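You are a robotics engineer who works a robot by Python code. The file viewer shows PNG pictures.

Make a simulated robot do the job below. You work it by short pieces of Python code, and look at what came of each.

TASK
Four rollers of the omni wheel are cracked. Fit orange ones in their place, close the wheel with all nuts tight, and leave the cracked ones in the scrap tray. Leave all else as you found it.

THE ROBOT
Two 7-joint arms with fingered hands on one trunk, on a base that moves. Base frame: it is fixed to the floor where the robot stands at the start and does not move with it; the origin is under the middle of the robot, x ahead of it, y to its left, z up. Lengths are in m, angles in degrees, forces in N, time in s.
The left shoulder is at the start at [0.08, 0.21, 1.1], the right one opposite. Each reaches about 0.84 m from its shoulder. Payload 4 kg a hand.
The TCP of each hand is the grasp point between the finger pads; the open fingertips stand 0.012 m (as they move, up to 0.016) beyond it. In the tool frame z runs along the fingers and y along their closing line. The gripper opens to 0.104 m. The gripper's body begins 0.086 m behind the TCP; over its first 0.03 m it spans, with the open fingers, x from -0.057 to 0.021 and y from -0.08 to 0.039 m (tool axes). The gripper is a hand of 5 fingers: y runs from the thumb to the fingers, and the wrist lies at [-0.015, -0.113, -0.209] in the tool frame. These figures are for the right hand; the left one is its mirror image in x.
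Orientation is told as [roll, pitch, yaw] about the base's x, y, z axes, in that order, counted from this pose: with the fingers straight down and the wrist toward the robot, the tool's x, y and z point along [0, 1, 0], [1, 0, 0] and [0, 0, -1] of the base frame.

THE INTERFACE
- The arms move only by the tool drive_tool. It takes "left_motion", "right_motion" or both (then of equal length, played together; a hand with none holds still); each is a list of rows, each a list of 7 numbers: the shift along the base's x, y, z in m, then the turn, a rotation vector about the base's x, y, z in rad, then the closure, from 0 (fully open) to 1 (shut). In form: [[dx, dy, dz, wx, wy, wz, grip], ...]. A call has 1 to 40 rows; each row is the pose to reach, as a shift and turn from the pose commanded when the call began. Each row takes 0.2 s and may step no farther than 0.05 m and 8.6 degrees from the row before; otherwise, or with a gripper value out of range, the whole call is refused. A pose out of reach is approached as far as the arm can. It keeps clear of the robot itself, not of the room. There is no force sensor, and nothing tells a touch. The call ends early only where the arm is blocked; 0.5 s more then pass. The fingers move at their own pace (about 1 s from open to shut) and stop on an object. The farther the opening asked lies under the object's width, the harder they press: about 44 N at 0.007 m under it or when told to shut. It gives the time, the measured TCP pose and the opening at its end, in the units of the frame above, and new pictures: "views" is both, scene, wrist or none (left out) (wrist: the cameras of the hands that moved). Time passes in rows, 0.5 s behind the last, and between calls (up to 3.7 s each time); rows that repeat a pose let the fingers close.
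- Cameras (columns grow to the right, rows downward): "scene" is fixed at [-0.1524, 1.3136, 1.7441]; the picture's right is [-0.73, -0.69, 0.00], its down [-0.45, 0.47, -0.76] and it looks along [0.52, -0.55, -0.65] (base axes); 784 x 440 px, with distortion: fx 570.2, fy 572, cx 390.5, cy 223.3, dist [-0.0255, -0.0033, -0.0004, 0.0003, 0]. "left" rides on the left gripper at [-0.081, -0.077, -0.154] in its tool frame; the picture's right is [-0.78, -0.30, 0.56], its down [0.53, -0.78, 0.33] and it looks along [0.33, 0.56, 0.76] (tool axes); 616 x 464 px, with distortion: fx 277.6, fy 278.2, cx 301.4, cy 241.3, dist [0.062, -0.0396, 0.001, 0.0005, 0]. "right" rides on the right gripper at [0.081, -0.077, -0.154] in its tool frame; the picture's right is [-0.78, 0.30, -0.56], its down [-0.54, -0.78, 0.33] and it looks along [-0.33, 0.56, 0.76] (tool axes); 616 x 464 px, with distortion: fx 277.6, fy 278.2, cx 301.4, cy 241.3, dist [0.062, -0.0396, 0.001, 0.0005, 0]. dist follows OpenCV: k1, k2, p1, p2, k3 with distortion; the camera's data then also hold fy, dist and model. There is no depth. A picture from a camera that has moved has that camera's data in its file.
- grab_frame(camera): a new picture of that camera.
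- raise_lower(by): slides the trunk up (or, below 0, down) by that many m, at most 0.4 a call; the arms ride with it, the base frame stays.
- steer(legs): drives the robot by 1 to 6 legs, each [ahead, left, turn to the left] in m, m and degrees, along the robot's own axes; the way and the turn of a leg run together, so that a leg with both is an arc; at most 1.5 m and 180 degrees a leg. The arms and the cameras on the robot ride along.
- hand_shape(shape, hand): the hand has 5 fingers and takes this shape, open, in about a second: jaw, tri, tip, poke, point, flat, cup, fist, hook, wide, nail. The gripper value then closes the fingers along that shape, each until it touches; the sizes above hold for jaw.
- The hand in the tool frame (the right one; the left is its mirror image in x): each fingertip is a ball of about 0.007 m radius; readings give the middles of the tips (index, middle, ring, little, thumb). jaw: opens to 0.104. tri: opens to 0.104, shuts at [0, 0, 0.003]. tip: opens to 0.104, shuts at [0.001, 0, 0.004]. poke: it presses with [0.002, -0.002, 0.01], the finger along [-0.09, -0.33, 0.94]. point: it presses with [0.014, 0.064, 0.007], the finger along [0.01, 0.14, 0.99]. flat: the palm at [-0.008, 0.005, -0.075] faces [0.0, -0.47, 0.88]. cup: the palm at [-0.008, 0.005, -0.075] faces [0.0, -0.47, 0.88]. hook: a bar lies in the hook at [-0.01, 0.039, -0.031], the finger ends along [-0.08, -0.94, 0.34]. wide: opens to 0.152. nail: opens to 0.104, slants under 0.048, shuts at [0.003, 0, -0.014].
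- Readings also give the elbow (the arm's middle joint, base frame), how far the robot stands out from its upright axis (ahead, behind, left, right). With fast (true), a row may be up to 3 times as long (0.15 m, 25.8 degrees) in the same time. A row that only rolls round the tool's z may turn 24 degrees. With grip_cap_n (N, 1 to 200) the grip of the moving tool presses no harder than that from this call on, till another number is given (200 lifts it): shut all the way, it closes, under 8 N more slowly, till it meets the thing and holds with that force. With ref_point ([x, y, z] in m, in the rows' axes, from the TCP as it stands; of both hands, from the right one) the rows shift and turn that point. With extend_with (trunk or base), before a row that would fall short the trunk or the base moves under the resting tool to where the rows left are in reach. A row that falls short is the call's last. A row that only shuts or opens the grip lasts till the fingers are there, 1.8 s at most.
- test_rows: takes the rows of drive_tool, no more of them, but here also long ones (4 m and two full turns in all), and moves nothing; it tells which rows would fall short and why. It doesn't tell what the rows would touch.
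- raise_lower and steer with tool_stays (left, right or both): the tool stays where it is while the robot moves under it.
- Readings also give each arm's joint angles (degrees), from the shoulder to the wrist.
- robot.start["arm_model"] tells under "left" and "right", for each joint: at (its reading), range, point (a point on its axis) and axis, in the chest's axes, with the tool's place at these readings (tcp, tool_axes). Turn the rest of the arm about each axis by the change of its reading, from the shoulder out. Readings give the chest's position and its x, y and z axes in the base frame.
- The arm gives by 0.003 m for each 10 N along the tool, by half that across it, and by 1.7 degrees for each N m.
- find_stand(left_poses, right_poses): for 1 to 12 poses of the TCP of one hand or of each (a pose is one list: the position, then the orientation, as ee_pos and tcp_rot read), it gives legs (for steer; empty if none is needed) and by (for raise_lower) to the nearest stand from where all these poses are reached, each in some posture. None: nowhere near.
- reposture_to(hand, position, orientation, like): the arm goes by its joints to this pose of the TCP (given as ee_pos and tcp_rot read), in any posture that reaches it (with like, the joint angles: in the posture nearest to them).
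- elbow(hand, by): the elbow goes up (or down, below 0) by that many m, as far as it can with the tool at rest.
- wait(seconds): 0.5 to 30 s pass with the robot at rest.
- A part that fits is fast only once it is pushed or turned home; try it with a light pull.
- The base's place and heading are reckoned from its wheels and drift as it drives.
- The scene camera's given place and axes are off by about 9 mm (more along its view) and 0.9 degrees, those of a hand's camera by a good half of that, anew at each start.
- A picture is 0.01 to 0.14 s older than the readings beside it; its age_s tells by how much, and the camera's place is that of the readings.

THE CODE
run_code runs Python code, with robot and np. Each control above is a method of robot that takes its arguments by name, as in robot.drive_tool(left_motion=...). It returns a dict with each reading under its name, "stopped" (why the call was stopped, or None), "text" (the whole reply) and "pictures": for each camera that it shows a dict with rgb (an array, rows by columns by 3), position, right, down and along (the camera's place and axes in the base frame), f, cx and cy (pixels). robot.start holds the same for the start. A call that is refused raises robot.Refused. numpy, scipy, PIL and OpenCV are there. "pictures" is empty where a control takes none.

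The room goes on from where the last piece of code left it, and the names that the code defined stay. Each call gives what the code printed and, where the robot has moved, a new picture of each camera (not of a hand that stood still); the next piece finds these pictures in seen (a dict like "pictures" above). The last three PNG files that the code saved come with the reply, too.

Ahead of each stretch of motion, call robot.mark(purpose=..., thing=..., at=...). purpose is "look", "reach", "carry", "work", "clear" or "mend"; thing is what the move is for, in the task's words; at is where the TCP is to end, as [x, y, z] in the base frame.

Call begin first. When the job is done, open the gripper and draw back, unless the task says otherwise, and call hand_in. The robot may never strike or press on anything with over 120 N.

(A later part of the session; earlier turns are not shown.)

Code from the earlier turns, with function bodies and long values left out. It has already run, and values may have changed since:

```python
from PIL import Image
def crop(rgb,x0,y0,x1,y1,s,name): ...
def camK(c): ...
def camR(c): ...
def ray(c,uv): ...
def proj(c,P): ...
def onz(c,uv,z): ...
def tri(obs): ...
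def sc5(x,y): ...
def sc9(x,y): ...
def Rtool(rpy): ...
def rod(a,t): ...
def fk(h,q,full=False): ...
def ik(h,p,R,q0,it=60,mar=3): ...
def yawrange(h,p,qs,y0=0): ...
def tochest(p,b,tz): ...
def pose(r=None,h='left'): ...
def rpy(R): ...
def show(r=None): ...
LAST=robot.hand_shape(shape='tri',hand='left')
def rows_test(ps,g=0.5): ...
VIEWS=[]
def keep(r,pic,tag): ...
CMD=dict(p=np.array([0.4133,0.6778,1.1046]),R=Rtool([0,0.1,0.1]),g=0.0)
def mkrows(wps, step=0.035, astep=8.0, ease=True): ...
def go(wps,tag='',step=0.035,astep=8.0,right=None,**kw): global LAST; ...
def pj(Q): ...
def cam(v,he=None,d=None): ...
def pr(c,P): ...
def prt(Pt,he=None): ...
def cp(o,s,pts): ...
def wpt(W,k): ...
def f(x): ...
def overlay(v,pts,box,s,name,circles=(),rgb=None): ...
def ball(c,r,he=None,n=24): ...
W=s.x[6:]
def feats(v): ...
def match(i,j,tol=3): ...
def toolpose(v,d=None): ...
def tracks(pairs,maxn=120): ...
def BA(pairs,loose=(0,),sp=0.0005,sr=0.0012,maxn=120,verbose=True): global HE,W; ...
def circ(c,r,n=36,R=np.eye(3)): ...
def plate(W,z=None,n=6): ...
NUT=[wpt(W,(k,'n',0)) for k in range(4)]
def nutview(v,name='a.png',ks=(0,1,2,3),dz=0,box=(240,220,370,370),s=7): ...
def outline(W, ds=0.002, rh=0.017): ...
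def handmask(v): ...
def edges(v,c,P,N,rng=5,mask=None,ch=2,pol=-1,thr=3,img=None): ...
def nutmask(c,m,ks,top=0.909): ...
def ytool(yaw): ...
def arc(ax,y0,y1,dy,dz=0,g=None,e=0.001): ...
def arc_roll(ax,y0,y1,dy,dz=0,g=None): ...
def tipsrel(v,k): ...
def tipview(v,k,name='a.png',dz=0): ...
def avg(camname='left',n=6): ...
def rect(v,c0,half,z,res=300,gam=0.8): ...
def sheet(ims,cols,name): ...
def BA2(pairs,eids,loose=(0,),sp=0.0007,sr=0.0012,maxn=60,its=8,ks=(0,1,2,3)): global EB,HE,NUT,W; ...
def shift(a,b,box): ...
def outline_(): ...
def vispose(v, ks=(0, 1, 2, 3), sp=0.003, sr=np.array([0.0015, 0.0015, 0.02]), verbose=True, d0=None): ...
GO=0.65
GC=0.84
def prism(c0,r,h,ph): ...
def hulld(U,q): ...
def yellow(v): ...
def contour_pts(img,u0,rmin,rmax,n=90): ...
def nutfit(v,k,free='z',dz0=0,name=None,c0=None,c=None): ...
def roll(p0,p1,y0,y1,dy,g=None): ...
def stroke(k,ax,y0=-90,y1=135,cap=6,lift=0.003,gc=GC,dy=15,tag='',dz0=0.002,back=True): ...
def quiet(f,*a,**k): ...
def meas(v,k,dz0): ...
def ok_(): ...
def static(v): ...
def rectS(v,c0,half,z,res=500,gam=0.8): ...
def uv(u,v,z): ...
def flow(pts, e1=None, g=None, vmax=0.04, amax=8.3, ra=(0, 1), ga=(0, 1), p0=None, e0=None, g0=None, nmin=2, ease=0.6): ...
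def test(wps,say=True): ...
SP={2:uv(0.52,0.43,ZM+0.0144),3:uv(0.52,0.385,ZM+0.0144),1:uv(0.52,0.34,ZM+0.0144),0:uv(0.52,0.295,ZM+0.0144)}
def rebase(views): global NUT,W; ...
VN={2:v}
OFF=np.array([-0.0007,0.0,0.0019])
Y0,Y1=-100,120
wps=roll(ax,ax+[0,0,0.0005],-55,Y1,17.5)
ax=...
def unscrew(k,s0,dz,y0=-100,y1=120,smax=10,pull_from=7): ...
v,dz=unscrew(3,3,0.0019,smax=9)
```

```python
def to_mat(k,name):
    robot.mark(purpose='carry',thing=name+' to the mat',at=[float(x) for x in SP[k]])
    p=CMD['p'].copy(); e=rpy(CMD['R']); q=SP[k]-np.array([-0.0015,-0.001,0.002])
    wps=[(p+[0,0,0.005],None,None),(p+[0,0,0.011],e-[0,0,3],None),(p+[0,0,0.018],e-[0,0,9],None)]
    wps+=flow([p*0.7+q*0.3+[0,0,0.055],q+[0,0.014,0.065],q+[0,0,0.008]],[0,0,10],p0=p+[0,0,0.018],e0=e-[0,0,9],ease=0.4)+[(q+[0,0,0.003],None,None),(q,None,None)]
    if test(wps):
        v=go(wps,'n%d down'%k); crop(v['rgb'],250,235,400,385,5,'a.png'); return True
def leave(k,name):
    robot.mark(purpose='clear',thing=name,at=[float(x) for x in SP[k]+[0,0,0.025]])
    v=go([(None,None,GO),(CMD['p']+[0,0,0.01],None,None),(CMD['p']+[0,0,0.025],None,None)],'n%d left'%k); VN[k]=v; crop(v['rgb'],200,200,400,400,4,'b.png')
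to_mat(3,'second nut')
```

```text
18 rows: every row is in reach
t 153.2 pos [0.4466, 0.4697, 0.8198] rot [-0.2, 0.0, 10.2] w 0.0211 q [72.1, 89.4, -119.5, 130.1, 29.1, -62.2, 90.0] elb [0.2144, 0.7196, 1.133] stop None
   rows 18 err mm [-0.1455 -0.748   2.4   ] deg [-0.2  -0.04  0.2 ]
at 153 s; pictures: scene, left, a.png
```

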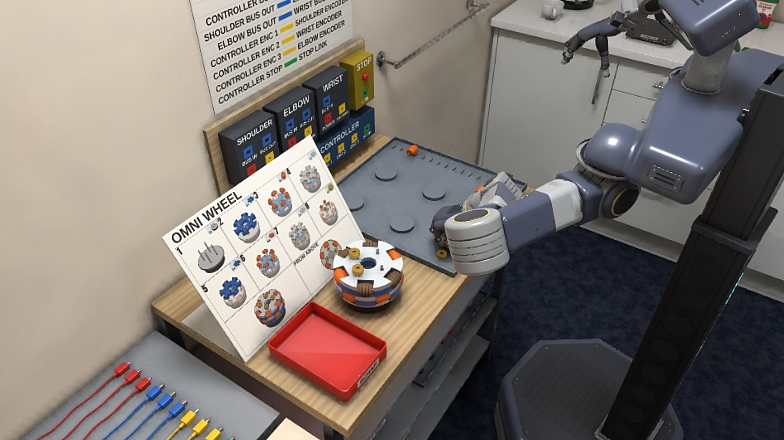

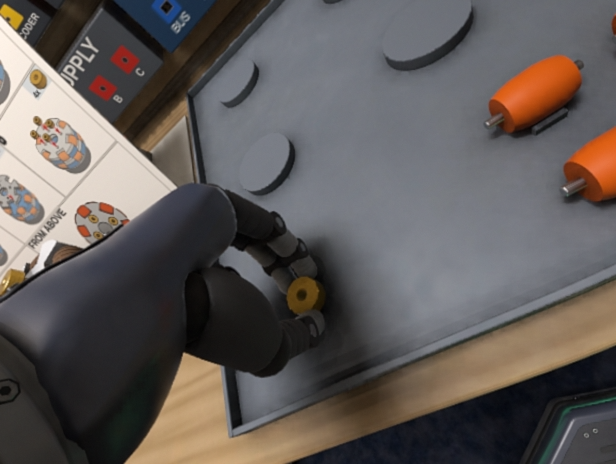

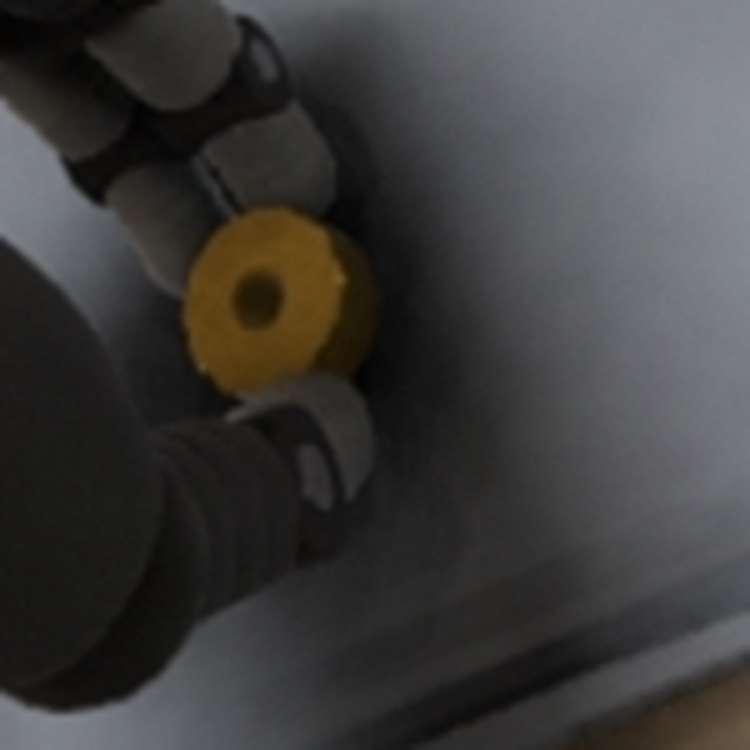

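```python
leave(3,'second nut')
KS=(0,1)
OFF=np.array([-0.0008,-0.0005,0.0021])
def reach_nut(k,name,y0=-100):
    robot.mark(purpose='reach',thing=name,at=[float(x) for x in NUT[k]])
    ax=NUT[k]-OFF; p=CMD['p']
    wps=flow([p*0.85+ax*0.15+[0,0,0.06],p*0.3+ax*0.7+[0,0,0.055],ax+[0,0,0.013]],[0,0,y0])
    if test(wps+roll(ax,ax,y0,120,20)):
        v=go(wps,'n%d over'%k); meas(v,k,0); tipview(v,k,'a.png'); return v
v=reach_nut(0,'third nut')
```

```text
t 155.1 pos [0.4446, 0.4709, 0.8441] rot [-0.2, 0.0, 10.3] w 0.0377 q [72.9, 93.4, -114.5, 132.3, 35.6, -62.8, 88.2] elb [0.2071, 0.7209, 1.152] stop None
   rows 3 err mm [-2.1455  0.452   1.7   ] deg [-0.2  -0.04  0.3 ]
25 rows: every row is in reach
t 158.9 pos [0.5207, 0.7161, 0.9238] rot [-0.1, 0.0, -99.9] w 0.0376 q [57.7, 89.5, -83.6, 28.7, 114.9, -114.6, -121.7] elb [0.2791, 0.6964, 1.1183] stop None
   rows 14 err mm [-1.004  -0.3421  2.5809] deg [0.02 0.1  0.1 ]
n0 over        t 158.9 dz -0.07 ph  8.5 nut-in-tool [ 0.2  1.1 12.6] err [-0.8  0.6  1.6] d [0.  1.3] 0.07 rad [25.  25.9 28. ] thx 0.0 yaw -99.9
at 159 s; pictures: scene, left, b.png, a.png
```

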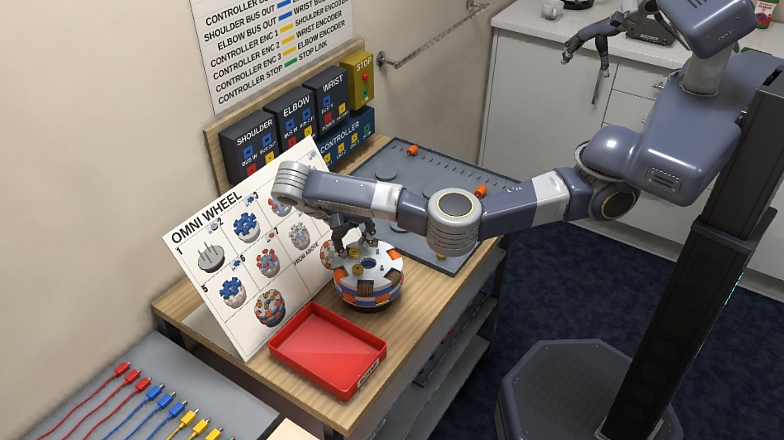

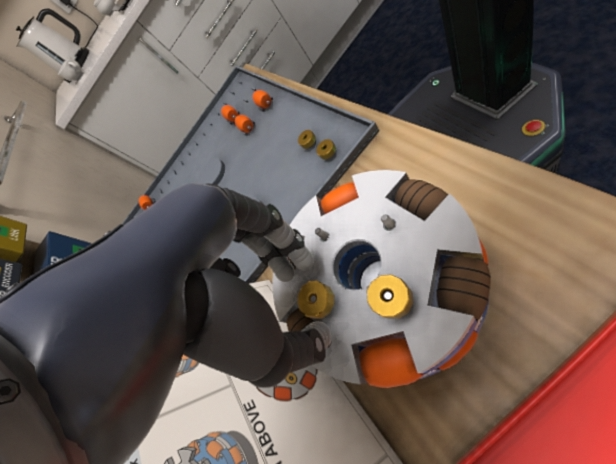

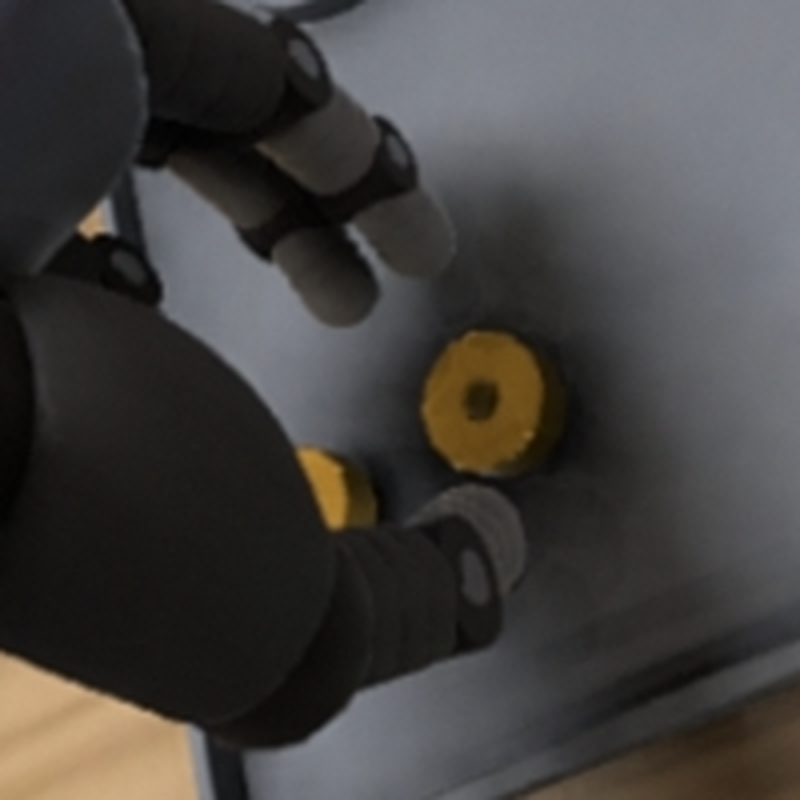

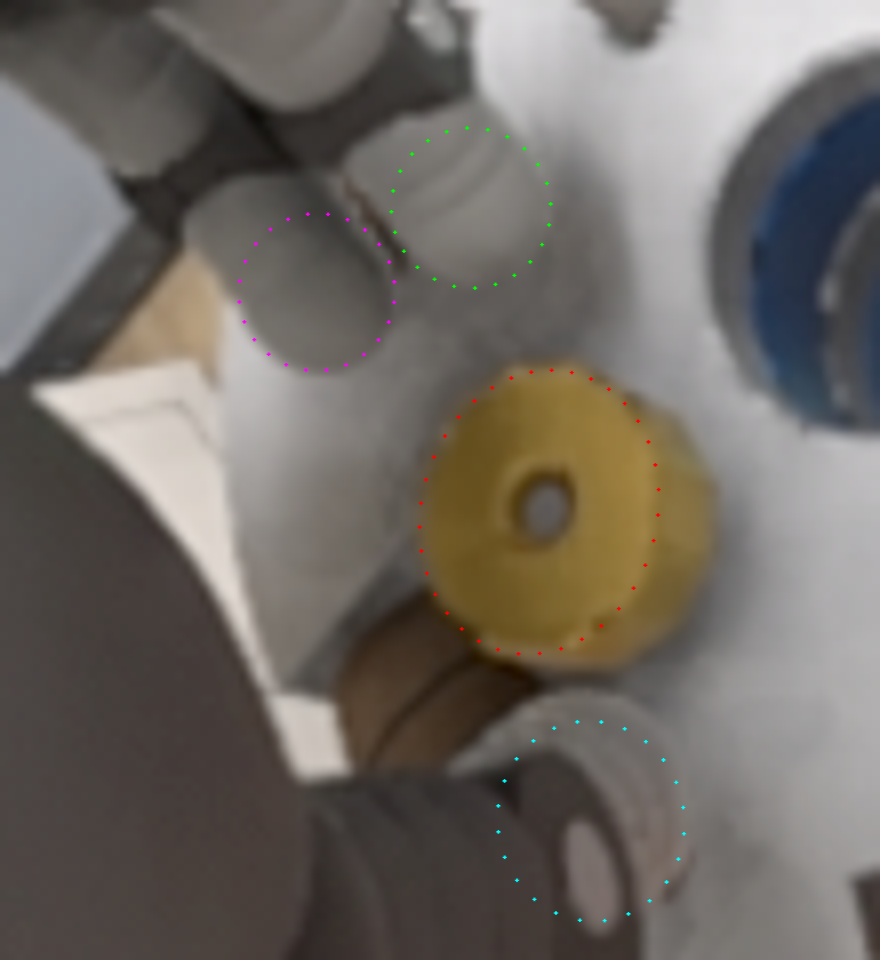

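```python
def first_stroke(k,name,y0,y1):
    robot.mark(purpose='work',thing='unscrew '+name,at=[float(x) for x in NUT[k]])
    ax=NUT[k]-OFF+[0,0,-0.0008]
    v=quiet(go,[(ax,None,None,0.007),(None,None,None),(None,None,GC)]+roll(ax,ax,y0,y0+30,10)+roll(ax,ax+[0,0,0.0006],y0+30,y1,19),'n%d s1'%k,grip_cap_n=10); return v,meas(v,k,0.0005)
OFF=np.array([-0.0007,-0.0001,0.002])
v,dz=first_stroke(0,'third nut',-100,122)
if ok_():
    v,dz=unscrew(0,2,dz,y0=-95,y1=122,smax=9); tipview(v,0,'a.png',dz or 0); print(dz)
```

```text
n0 s1          t 164.2 dz 1.04 ph 18.8 nut-in-tool [-0.   0.7 -1.8] err [-0.3 -0.7  1.4] d [ 1.1 -0.9] 0.23 rad [16.5 16.9 17.4] thx -1.4 yaw 122.1  
n0 s2 back     t 168.0 dz 0.42 ph 13.5 nut-in-tool [ 0.1 -0.3 -0.7] err [-0.8 -0.4  1.9] d [ 1.2 -0.5] -0.07 rad [27.3 27.1 26. ] thx -0.3 yaw -94.7  
n0 s2          t 171.7 dz 1.63 ph 27.2 nut-in-tool [ 0.2 -0.1 -2. ] err [-0.5  0.1  1.3] d [ 1.  -0.6] -0.03 rad [17.  17.6 17.6] thx -0.6 yaw 121.9  
n0 s3 back     t 175.3 dz 1.07 ph 16.2 nut-in-tool [-0.6 -1.  -0.8] err [-0.2 -1.1  2. ] d [ 0.5 -0.7] 0.24 rad [27.3 27.7 24.5] thx 0.0 yaw -94.9  
n0 s3          t 179.3 dz 2.17 ph  8.6 nut-in-tool [ 0.1  0.6 -1.4] err [-0.3 -0.5  1.8] d [ 0.4 -0.8] -0.22 rad [17.1 16.9 18.1] thx 0.9 yaw 122.2  
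n0 s4 back     t 183.1 dz 1.50 ph 12.1 nut-in-tool [ 1.2 -0.8 -1. ] err [-1.9 -0.8  1.6] d [-0.4  0.1] -0.15 rad [28.4 26.7 25.6] thx -0.3 yaw -94.9  
n0 s4          t 187.0 dz 2.91 ph 17.4 nut-in-tool [-0.3  0.2 -2.3] err [-0.8 -0.4  1.1] d [0.8 0.2] -0.32 rad [16.  17.2 18.3] thx -0.4 yaw 122.5  
n0 s5 back     t 190.9 dz 2.26 ph 13.1 nut-in-tool [ 2.  -0.1 -0.5] err [-2.7 -0.   2.3] d [-1.1 -0.3] 0.09 rad [27.7 26.1 25.5] thx 0.4 yaw -94.7  
n0 s5          t 194.8 dz 3.51 ph  8.2 nut-in-tool [ 0.3  0.7 -1.1] err [-0.1 -0.5  2.4] d [0.8 0.7] -0.24 rad [17.  17.5 18.2] thx 0.8 yaw 121.9  
n0 s6 back     t 198.7 dz 3.04 ph 11.3 nut-in-tool [ 1.3 -0.5 -0.6] err [-2.1 -0.5  2.4] d [ 0.1 -0. ] -0.00 rad [27.8 27.6 26. ] thx 0.6 yaw -95.0  
n0 s6          t 202.3 dz 4.08 ph  1.7 nut-in-tool [ 0.2  0.1 -1.7] err [-0.5 -0.1  1.7] d [1.4 0.6] -0.16 rad [16.8 17.9 18.1] thx -0.1 yaw 122.3  
n0 s7 back     t 206.0 dz 3.29 ph 13.5 nut-in-tool [-0.1 -1.1 -0.9] err [-0.7 -1.2  1.8] d [1.2 0.1] 0.18 rad [27.8 28.4 24.6] thx -0.2 yaw -94.9  
n0 s7          t 209.6 dz 6.28 ph 16.6 nut-in-tool [-0.   0.6  0.6] err [-0.4 -0.6  2.3] d [ 0.6 -0.1] 0.09 rad [17.3 18.3 17.7] thx -2.0 yaw 122.2  
0.0062799820683742125
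at 210 s; pictures: scene, left, a.png
```

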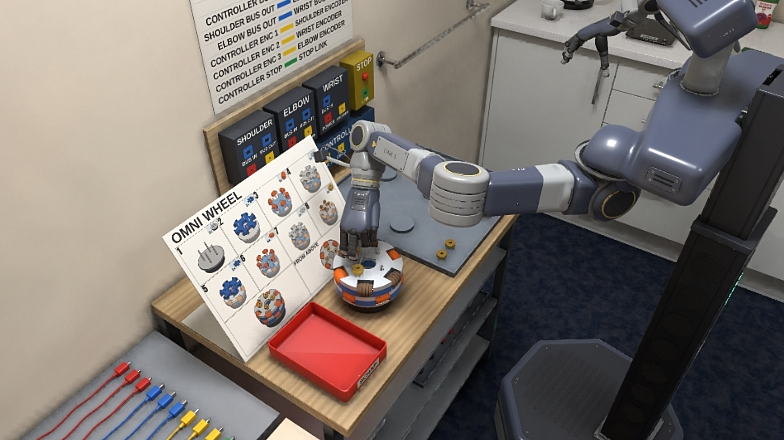

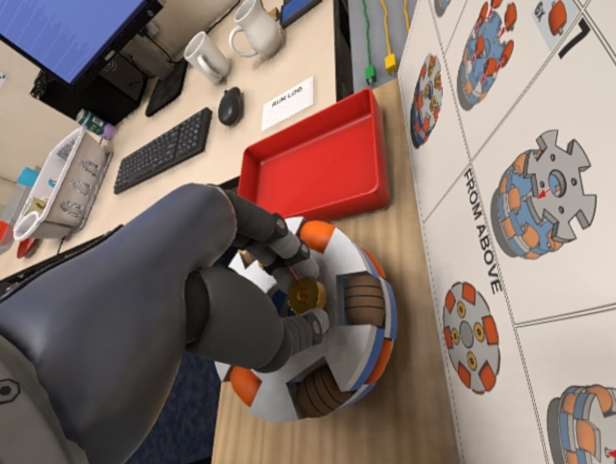

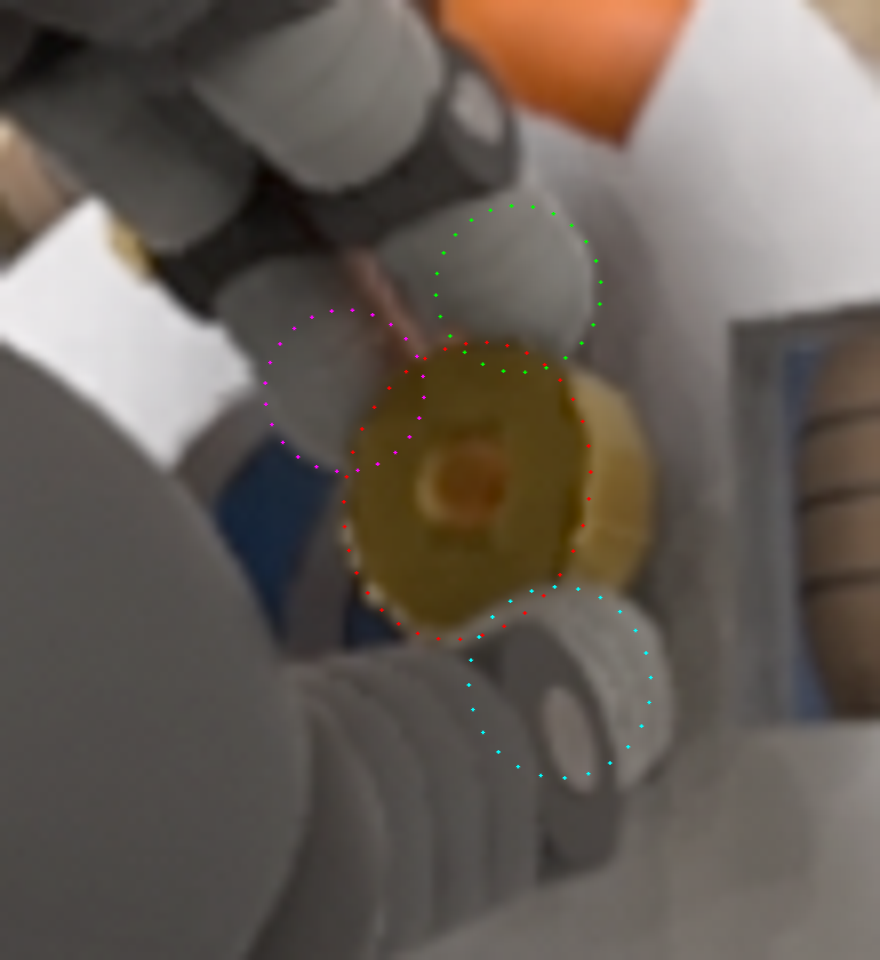

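```python
SP[0],SP[1]=SP[1],SP[0]
if to_mat(0,'third nut') and ok_():
    leave(0,'third nut'); KS=(1,)
    v=reach_nut(1,'fourth nut',-95)
```

```text
19 rows: every row is in reach
t 213.8 pos [0.4536, 0.4264, 0.8205] rot [0.0, -0.1, 10.2] w 0.02 q [58.3, 90.2, -119.4, 129.3, 30.4, -69.2, 100.4] elb [0.2819, 0.6975, 1.1378] stop None
   rows 19 err mm [-0.9597  0.2683  3.1   ] deg [ 0.02 -0.1   0.2 ]
t 215.7 pos [0.4529, 0.4255, 0.8438] rot [-0.1, 0.0, 10.3] w 0.036 q [59.2, 93.7, -114.2, 131.3, 36.7, -70.2, 98.3] elb [0.2772, 0.6988, 1.1545] stop None
   rows 3 err mm [-1.6597 -0.6317  1.4   ] deg [-0.1  -0.02  0.3 ]
25 rows: every row is in reach
t 220.2 pos [0.4785, 0.7453, 0.9244] rot [-0.5, -0.1, -94.8] w 0.036 q [67.1, 88.4, -82.2, 35.5, 114.4, -114.1, -118.9] elb [0.2376, 0.7155, 1.1128] stop None
   rows 14 err mm [-1.1446 -0.354   3.0809] deg [-0.06  0.51  0.2 ]
n1 over        t 220.2 dz 0.29 ph 11.6 nut-in-tool [ 1.2  0.7 12.6] err [-1.7  0.7  1.9] d [-0.7  1. ] -0.08 rad [25.9 25.6 26.3] thx 0.1 yaw -94.8
at 220 s; pictures: scene, left, b.png, a.png
```

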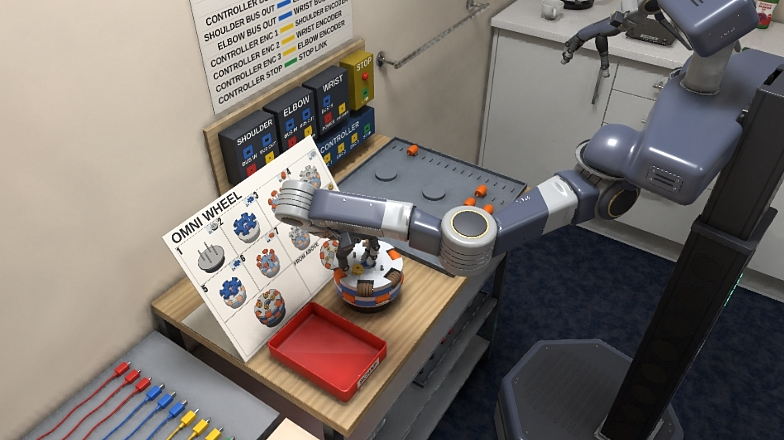

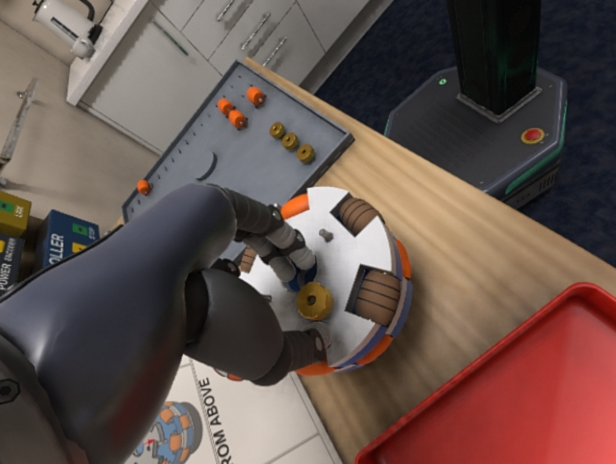

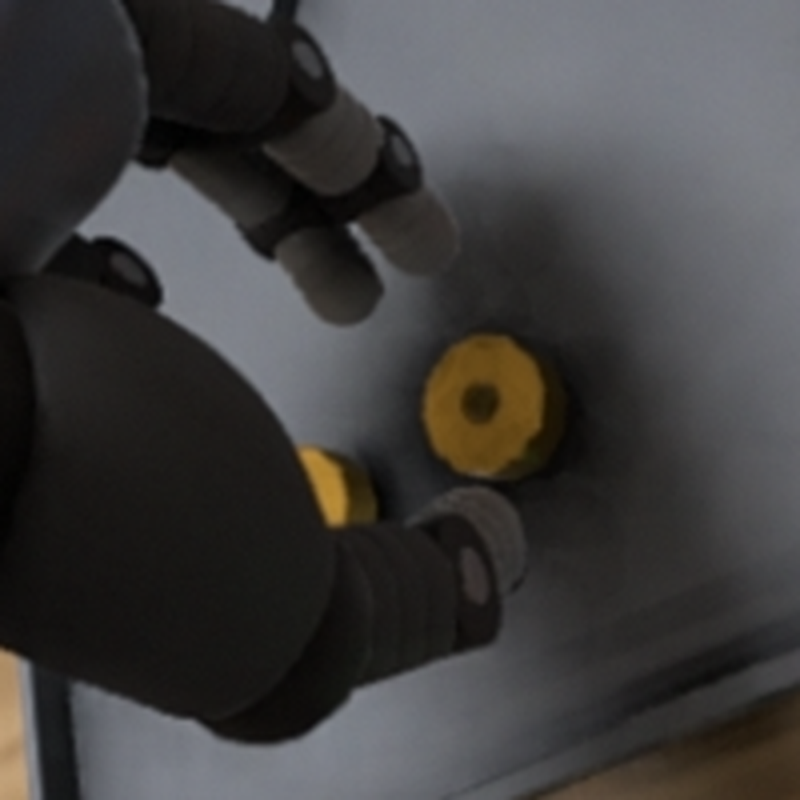

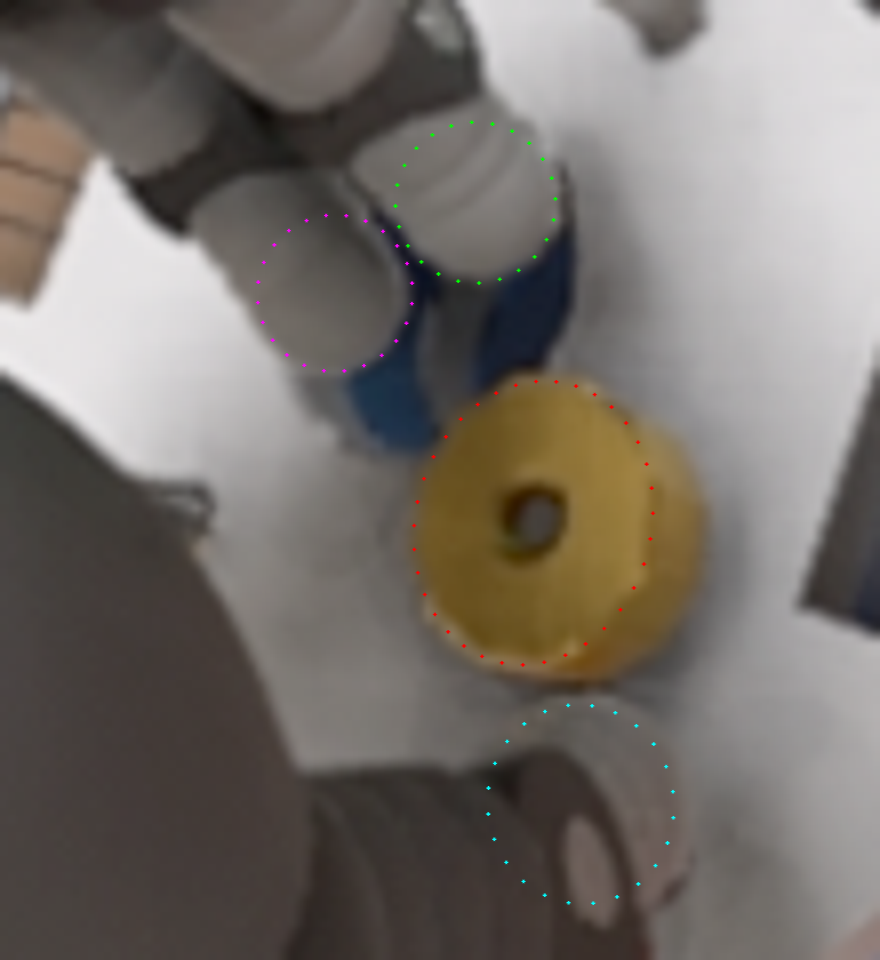

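```python
OFF=np.array([-0.0010,0.0,0.002])
v,dz=first_stroke(1,'fourth nut',-95,122)
if ok_():
    v,dz=unscrew(1,2,dz,y0=-95,y1=122,smax=9); tipview(v,1,'a.png',dz or 0); print(dz)
```

```text
n1 s1          t 225.0 dz 1.11 ph 10.2 nut-in-tool [-0.3  0.5 -1.1] err [-1.  -0.6  2.2] d [-0.3 -0.5] 0.19 rad [17.3 16.6 17. ] thx -1.1 yaw 122.1  
n1 s2 back     t 229.3 dz -0.27 ph 12.5 nut-in-tool [ 0.4  0.4 -0.4] err [-1.4  0.4  1.6] d [-1.7  0.5] 0.31 rad [26.8 27.1 26.4] thx -0.1 yaw -94.6  
n1 s2          t 233.4 dz 1.83 ph 10.3 nut-in-tool [-0.2  0.5 -2.1] err [-0.9 -0.5  1.4] d [-0.2  0.3] 0.29 rad [16.9 17.5 19. ] thx -0.5 yaw 122.0  
n1 s3 back     t 237.3 dz 0.50 ph 11.6 nut-in-tool [1.4 0.5 0.4] err [-2.4  0.6  2.5] d [-0.7 -0.1] 0.29 rad [26.1 25.3 26.3] thx 0.2 yaw -94.5  
n1 s3          t 240.9 dz 2.28 ph 12.5 nut-in-tool [ 0.4  0.3 -1.5] err [-0.6 -0.   1.8] d [-0.3 -0.1] 0.31 rad [17.6 17.9 18.9] thx 0.3 yaw 122.1  
n1 s4 back     t 244.7 dz 1.10 ph 13.8 nut-in-tool [1.  0.2 0.2] err [-2.   0.3  2.3] d [-0.6  0.9] 0.33 rad [25.6 26.1 25.9] thx 0.3 yaw -94.7  
n1 s4          t 248.7 dz 2.97 ph 10.8 nut-in-tool [-0.   0.8 -1.8] err [-0.6 -0.7  1.6] d [ 0.6 -0.6] -0.14 rad [18.  17.7 18. ] thx 0.3 yaw 122.0  
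n1 s5 back     t 252.6 dz 1.39 ph 14.0 nut-in-tool [ 0.8 -0.4  0.2] err [-1.9 -0.3  2.1] d [-0.4  0.2] 0.35 rad [27.6 28.2 25.7] thx 0.1 yaw -94.6  
n1 s5          t 256.2 dz 3.56 ph 11.7 nut-in-tool [ 0.2 -0.  -1.7] err [-0.8  0.2  1.8] d [-0.6  0.3] -0.08 rad [18.2 17.3 17.1] thx 0.6 yaw 122.1  
n1 s6 back     t 260.1 dz 2.18 ph 11.5 nut-in-tool [ 0.4 -0.3 -0. ] err [-1.4 -0.2  2.1] d [-0.9  0.7] 0.30 rad [27.2 27.3 25.9] thx 0.1 yaw -94.6  
n1 s6          t 264.7 dz 4.20 ph 15.5 nut-in-tool [-0.3  0.4 -1.6] err [-1.  -0.5  1.9] d [-0.3 -0.6] 0.38 rad [17.1 17.8 17.5] thx -0.3 yaw 122.1  
n1 s7 back     t 268.8 dz 2.58 ph 16.8 nut-in-tool [1.7 0.1 0.4] err [-2.6  0.2  2.4] d [-1.7  1.1] 0.41 rad [26.4 26.3 26.5] thx -0.3 yaw -94.8  
n1 s7          t 272.8 dz 5.83 ph 17.6 nut-in-tool [ 0.1 -0.1  0.8] err [-1.   0.2  2. ] d [0.5 0.2] 0.32 rad [17.4 17.7 19.5] thx -1.5 yaw 122.2  
0.005825095141576475
at 273 s; pictures: scene, left, a.png
```

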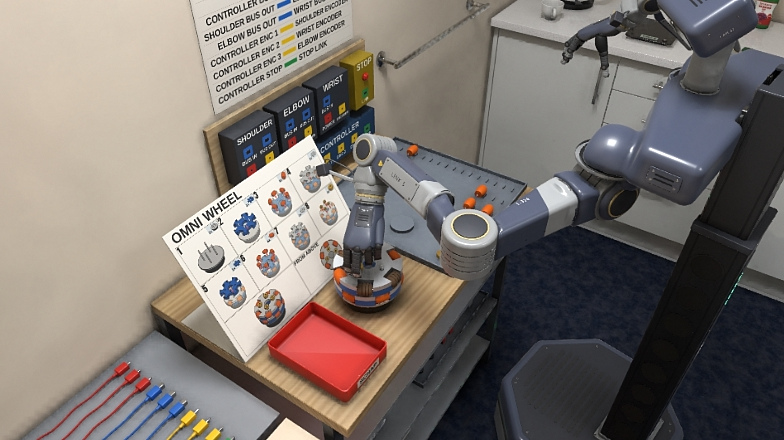

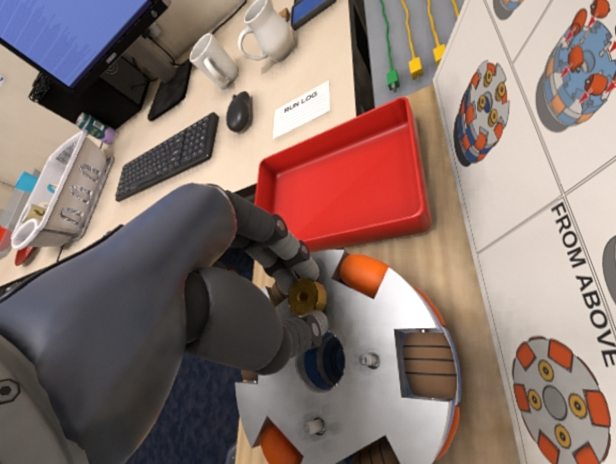

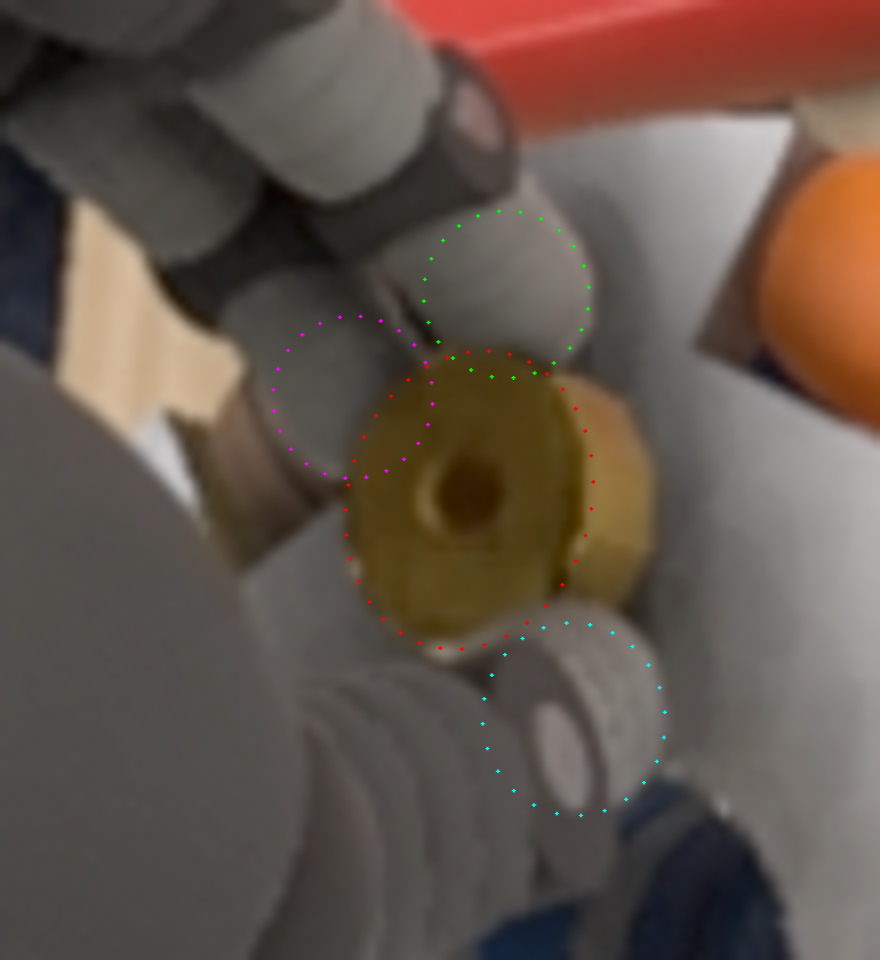

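```python
if to_mat(1,'fourth nut') and ok_():
    leave(1,'fourth nut'); KS=()
crop(avg('scene',6),320,225,420,325,10,'c.png')
```

```text
22 rows: every row is in reach
t 277.7 pos [0.4621, 0.3813, 0.8197] rot [0.0, 0.0, 10.1] w 0.018 q [44.6, 91.1, -119.2, 126.3, 34.0, -74.1, 108.8] elb [0.3392, 0.6533, 1.1472] stop None
   rows 22 err mm [-0.2738 -0.5153  2.3   ] deg [0.  0.  0.1]
t 279.5 pos [0.4611, 0.3816, 0.845] rot [0.0, 0.1, 10.1] w 0.0361 q [45.6, 94.4, -114.1, 128.2, 39.7, -75.2, 106.4] elb [0.3371, 0.6567, 1.1615] stop None
   rows 3 err mm [-1.2738 -0.2153  2.6   ] deg [-0.02  0.1   0.1 ]
at 280 s; pictures: scene, left, a.png, b.png, c.png
```

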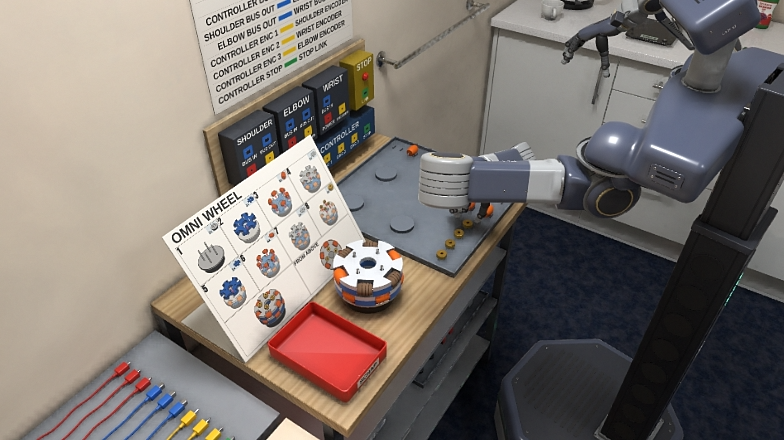

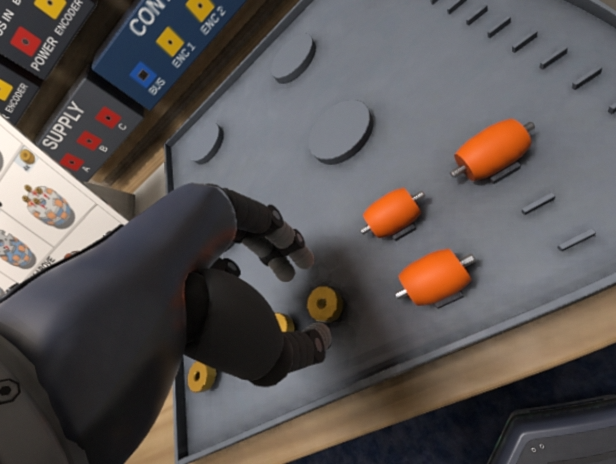

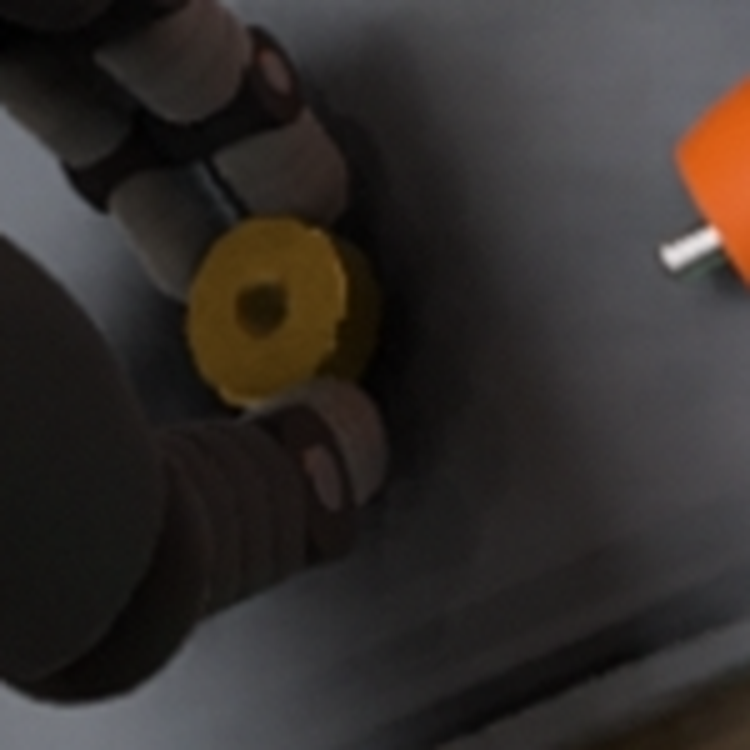

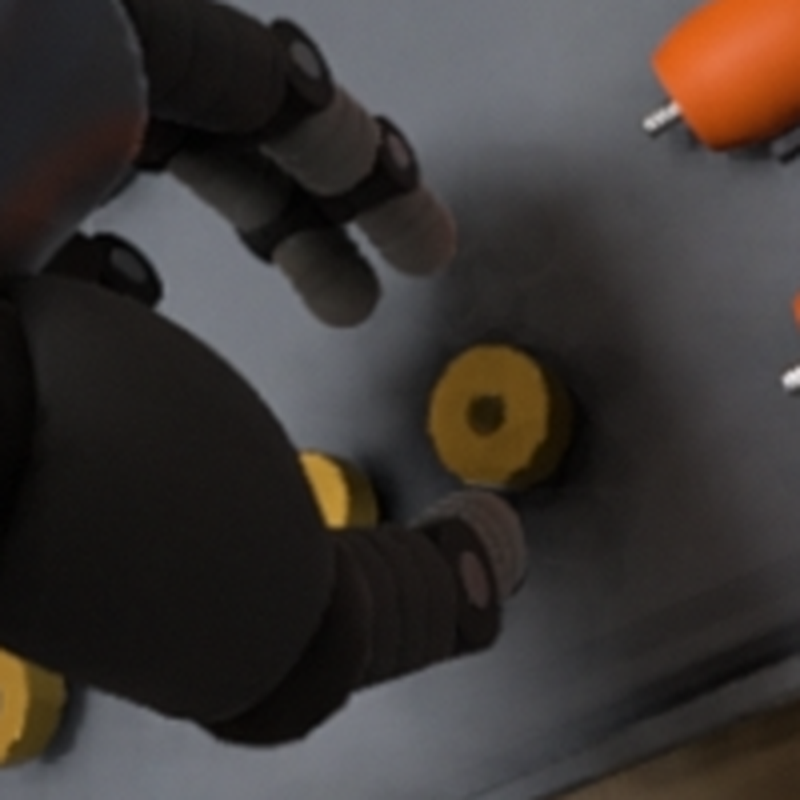

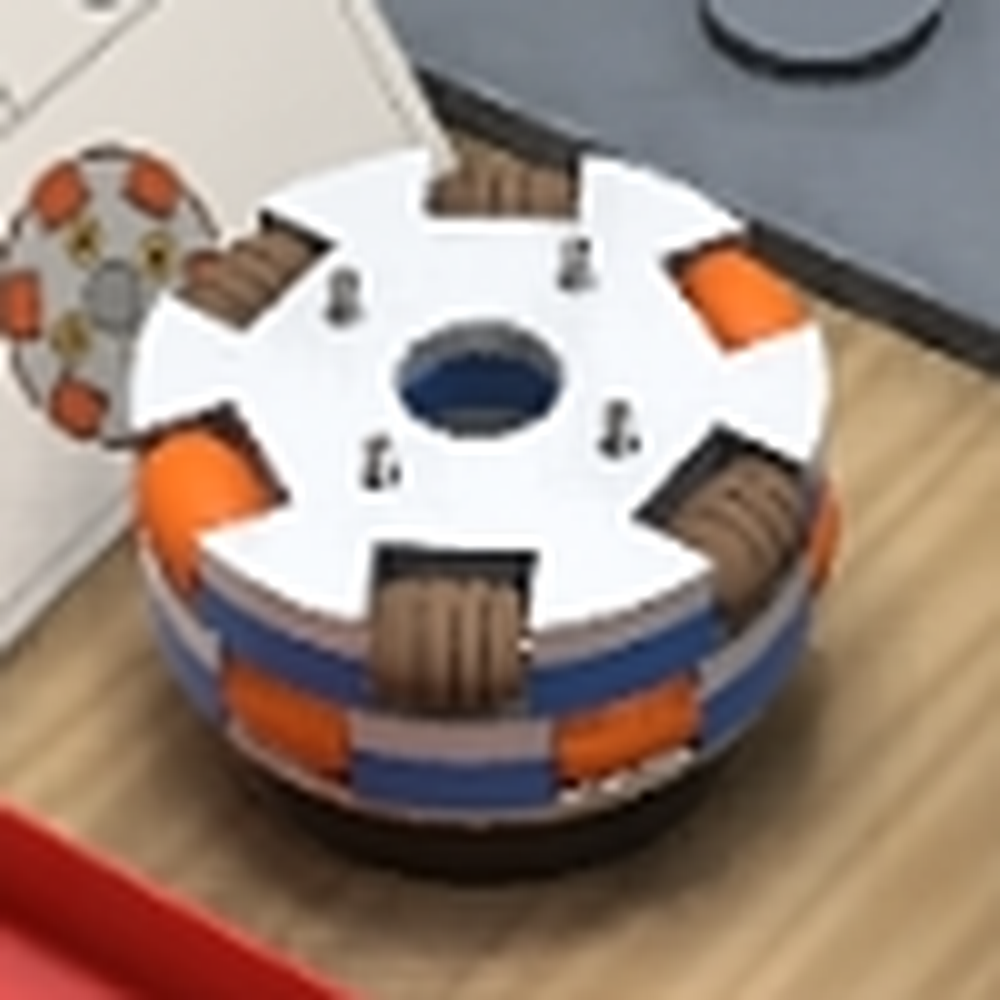

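```python
def vw(tag): return [u for u in VIEWS if u['tag']==tag][-1]
v=vw('n1 s6'); c=cam(v)
overlay(v,[pr(c,plate(W)),pr(c,plate(W,W[2]-0.008)),pr(c,plate(W,W[2]-0.012))],(320,240,470,464),5,'a.png',rgb=np.clip((v['rgb']/255.)**0.7*255,0,255))
v=vw('n0 s6'); c=cam(v)
overlay(v,[pr(c,plate(W)),pr(c,plate(W,W[2]-0.008)),pr(c,plate(W,W[2]-0.012))],(280,210,410,430),5.5,'b.png',rgb=np.clip((v['rgb']/255.)**0.7*255,0,255))
v=vw('n1 left'); v['rgb']=avg().round().astype(np.uint8); crop(v['rgb'],290,85,550,325,4.2,'c.png')
```

```text
at 280 s; pictures: a.png, b.png, c.png
```

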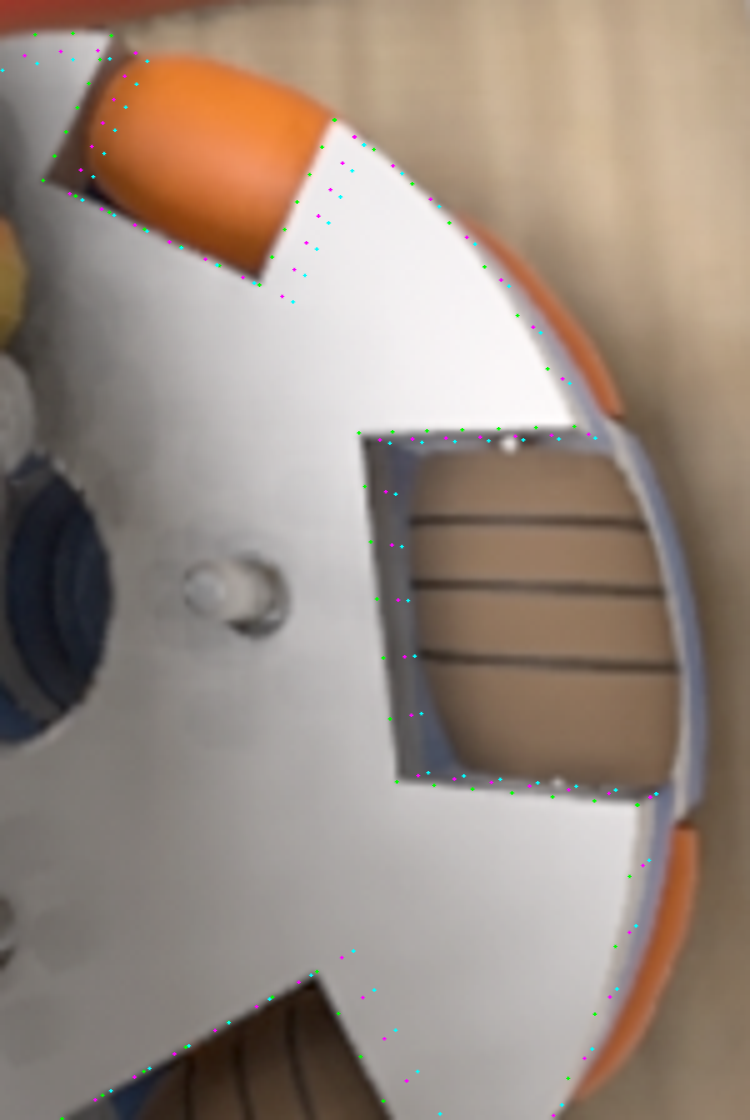

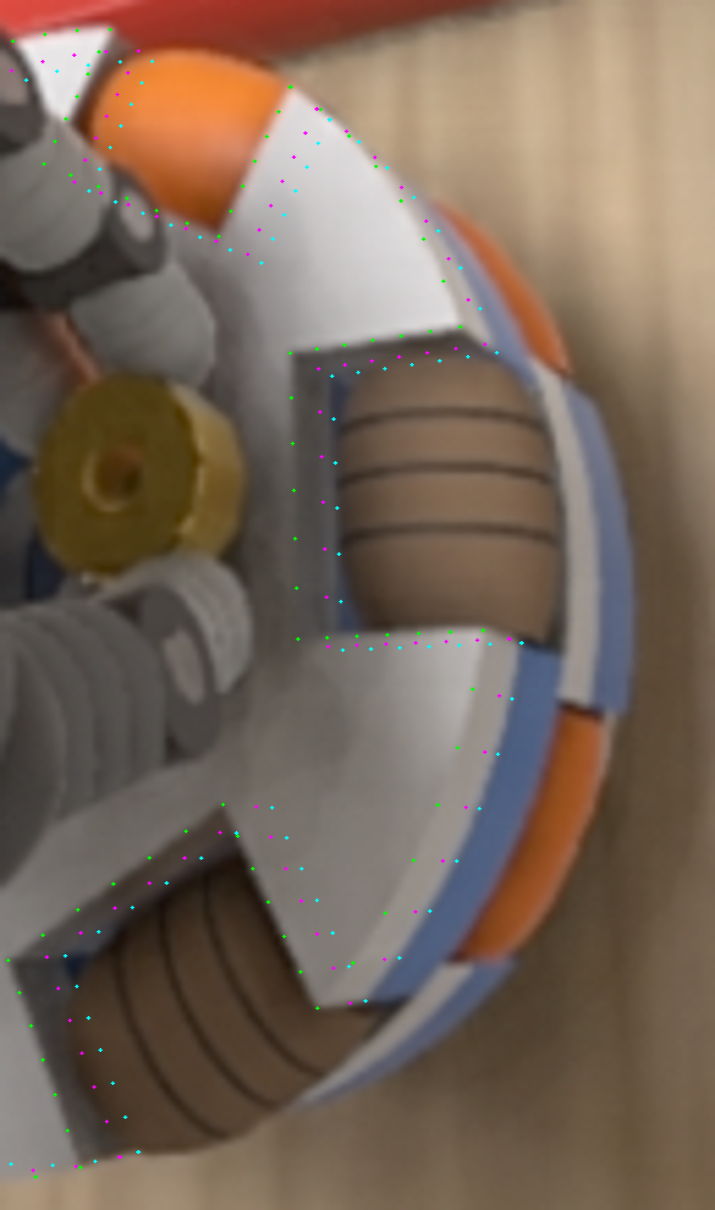

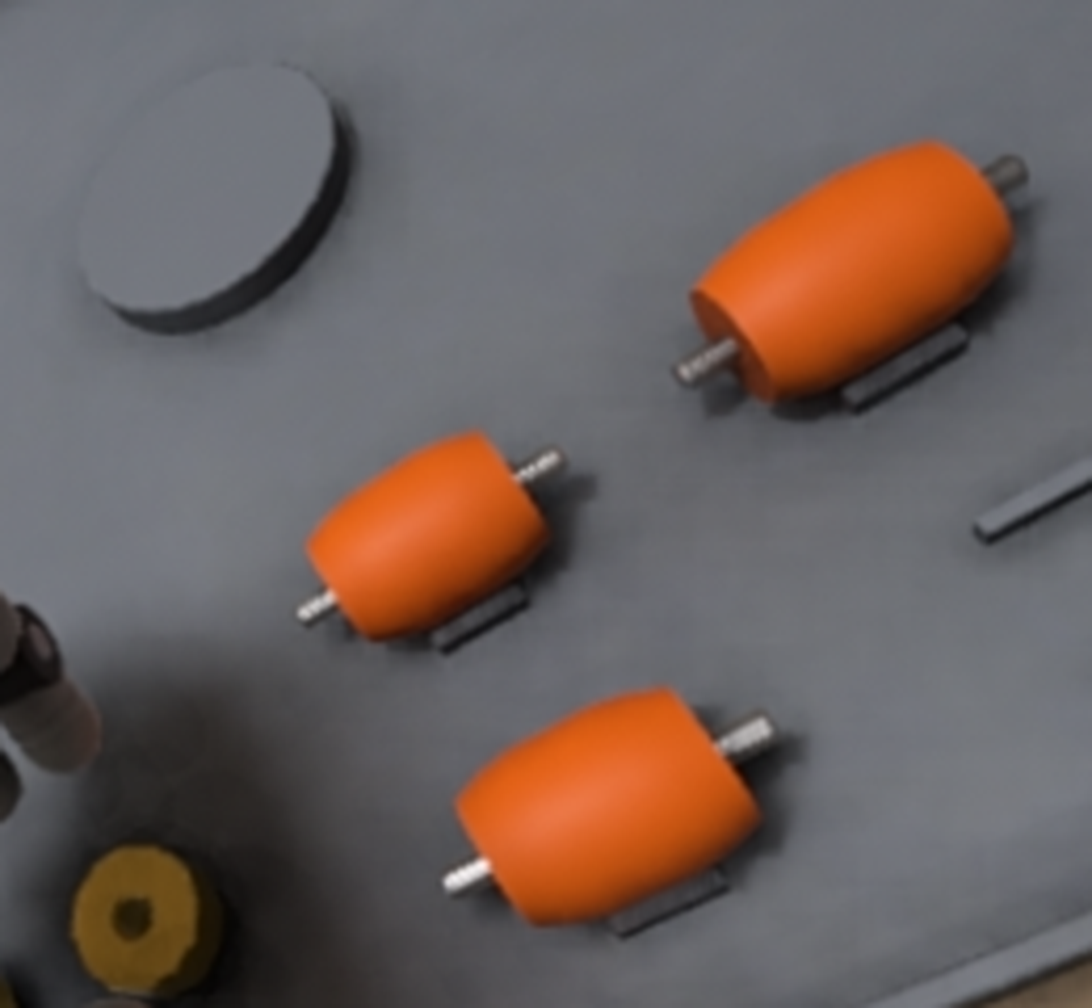

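```python
PED=np.array([0.5885,0.4868,0.812])
ims=[]
for tag in('n2 down','n3 down','n3 45','drive'):
    u=vw(tag);c=static(u);u0=pr(c,PED)[0];box=(int(u0[0]-50),int(u0[1]-50),int(u0[0]+50),int(u0[1]+50))
    overlay(u,[pr(c,circ(PED,0.031)),pr(c,circ(PED-[0,0,0.007],0.031))],box,5,'t.png');ims.append(np.array(Image.open('t.png')))
sheet(ims,2,'a.png')
rebase([u for u in VIEWS if u['tag'].startswith('n1 s')])
PSI=np.degrees(W[3])-30; print(PSI,W)
RG=0.5*(0.018+0.0748)
gp=np.array([W[0],W[1],0.8950])+RG*ytool(PSI)
robot.mark(purpose='reach',thing='top plate of the wheel',at=[float(x) for x in gp])
OFF=np.array([-0.0012,-0.0002,0.002])
p=CMD['p']
wps=flow([p*0.8+gp*0.2+[0,0,0.07],p*0.25+gp*0.75+[0,0,0.065],gp-OFF+[0,0,0.028]],[0,0,PSI],g=0.345)
if test(wps+[(gp-OFF,None,None)]):
    v=go(wps,'plate over'); v['rgb']=avg(n=3).round().astype(np.uint8); p,R=vispose(v,()); print(gp-p,p-CMD['p']); print(LAST['left_fingertips'])
    c=cam(v); overlay(v,[pr(c,plate(W)),pr(c,np.vstack([circ(p+R@v['tips'][j]+[0,0,-0.028],0.007,16) for j in(0,1,4)]))],(220,190,460,464),4,'b.png')
```

```text
wheel moves [ 0.4 -0.2  0.4] -0.25
-20.3951107696896 [0.4855 0.7096 0.8959 0.1676 0.0503 0.0728 0.0172 0.0363 0.1665 0.9103]
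15 rows: every row is in reach
t 282.9 pos [0.5293, 0.6948, 0.9224] rot [-0.3, 0.0, -19.9] w 0.0671 q [88.7, 86.4, -87.3, 81.9, 104.7, -59.6, -31.7] elb [0.126, 0.7317, 1.1184] stop None
   rows 14 err mm [-0.8722  1.2036  1.4   ] deg [-0.28  0.1   0.5 ]
plate over n 236 med px 0.11 d mm [-1.1 -0.6 -0.6] [-0.02  0.01  0.09] TCP [0.5282 0.6941 0.9219] [ -0.26  -0.03 -19.9 ]
[ 0.0007 -0.0007 -0.0269] [-0.0019  0.0005  0.0009]
[[-0.009, 0.0417, 0.0036], [0.0088, 0.0408, 0.0041], [0.0255, -0.0072, -0.0548], [0.0363, -0.0079, -0.0612], [-0.0004, -0.0417, 0.0025]]
at 283 s; pictures: scene, left, t.png, a.png, b.png
```

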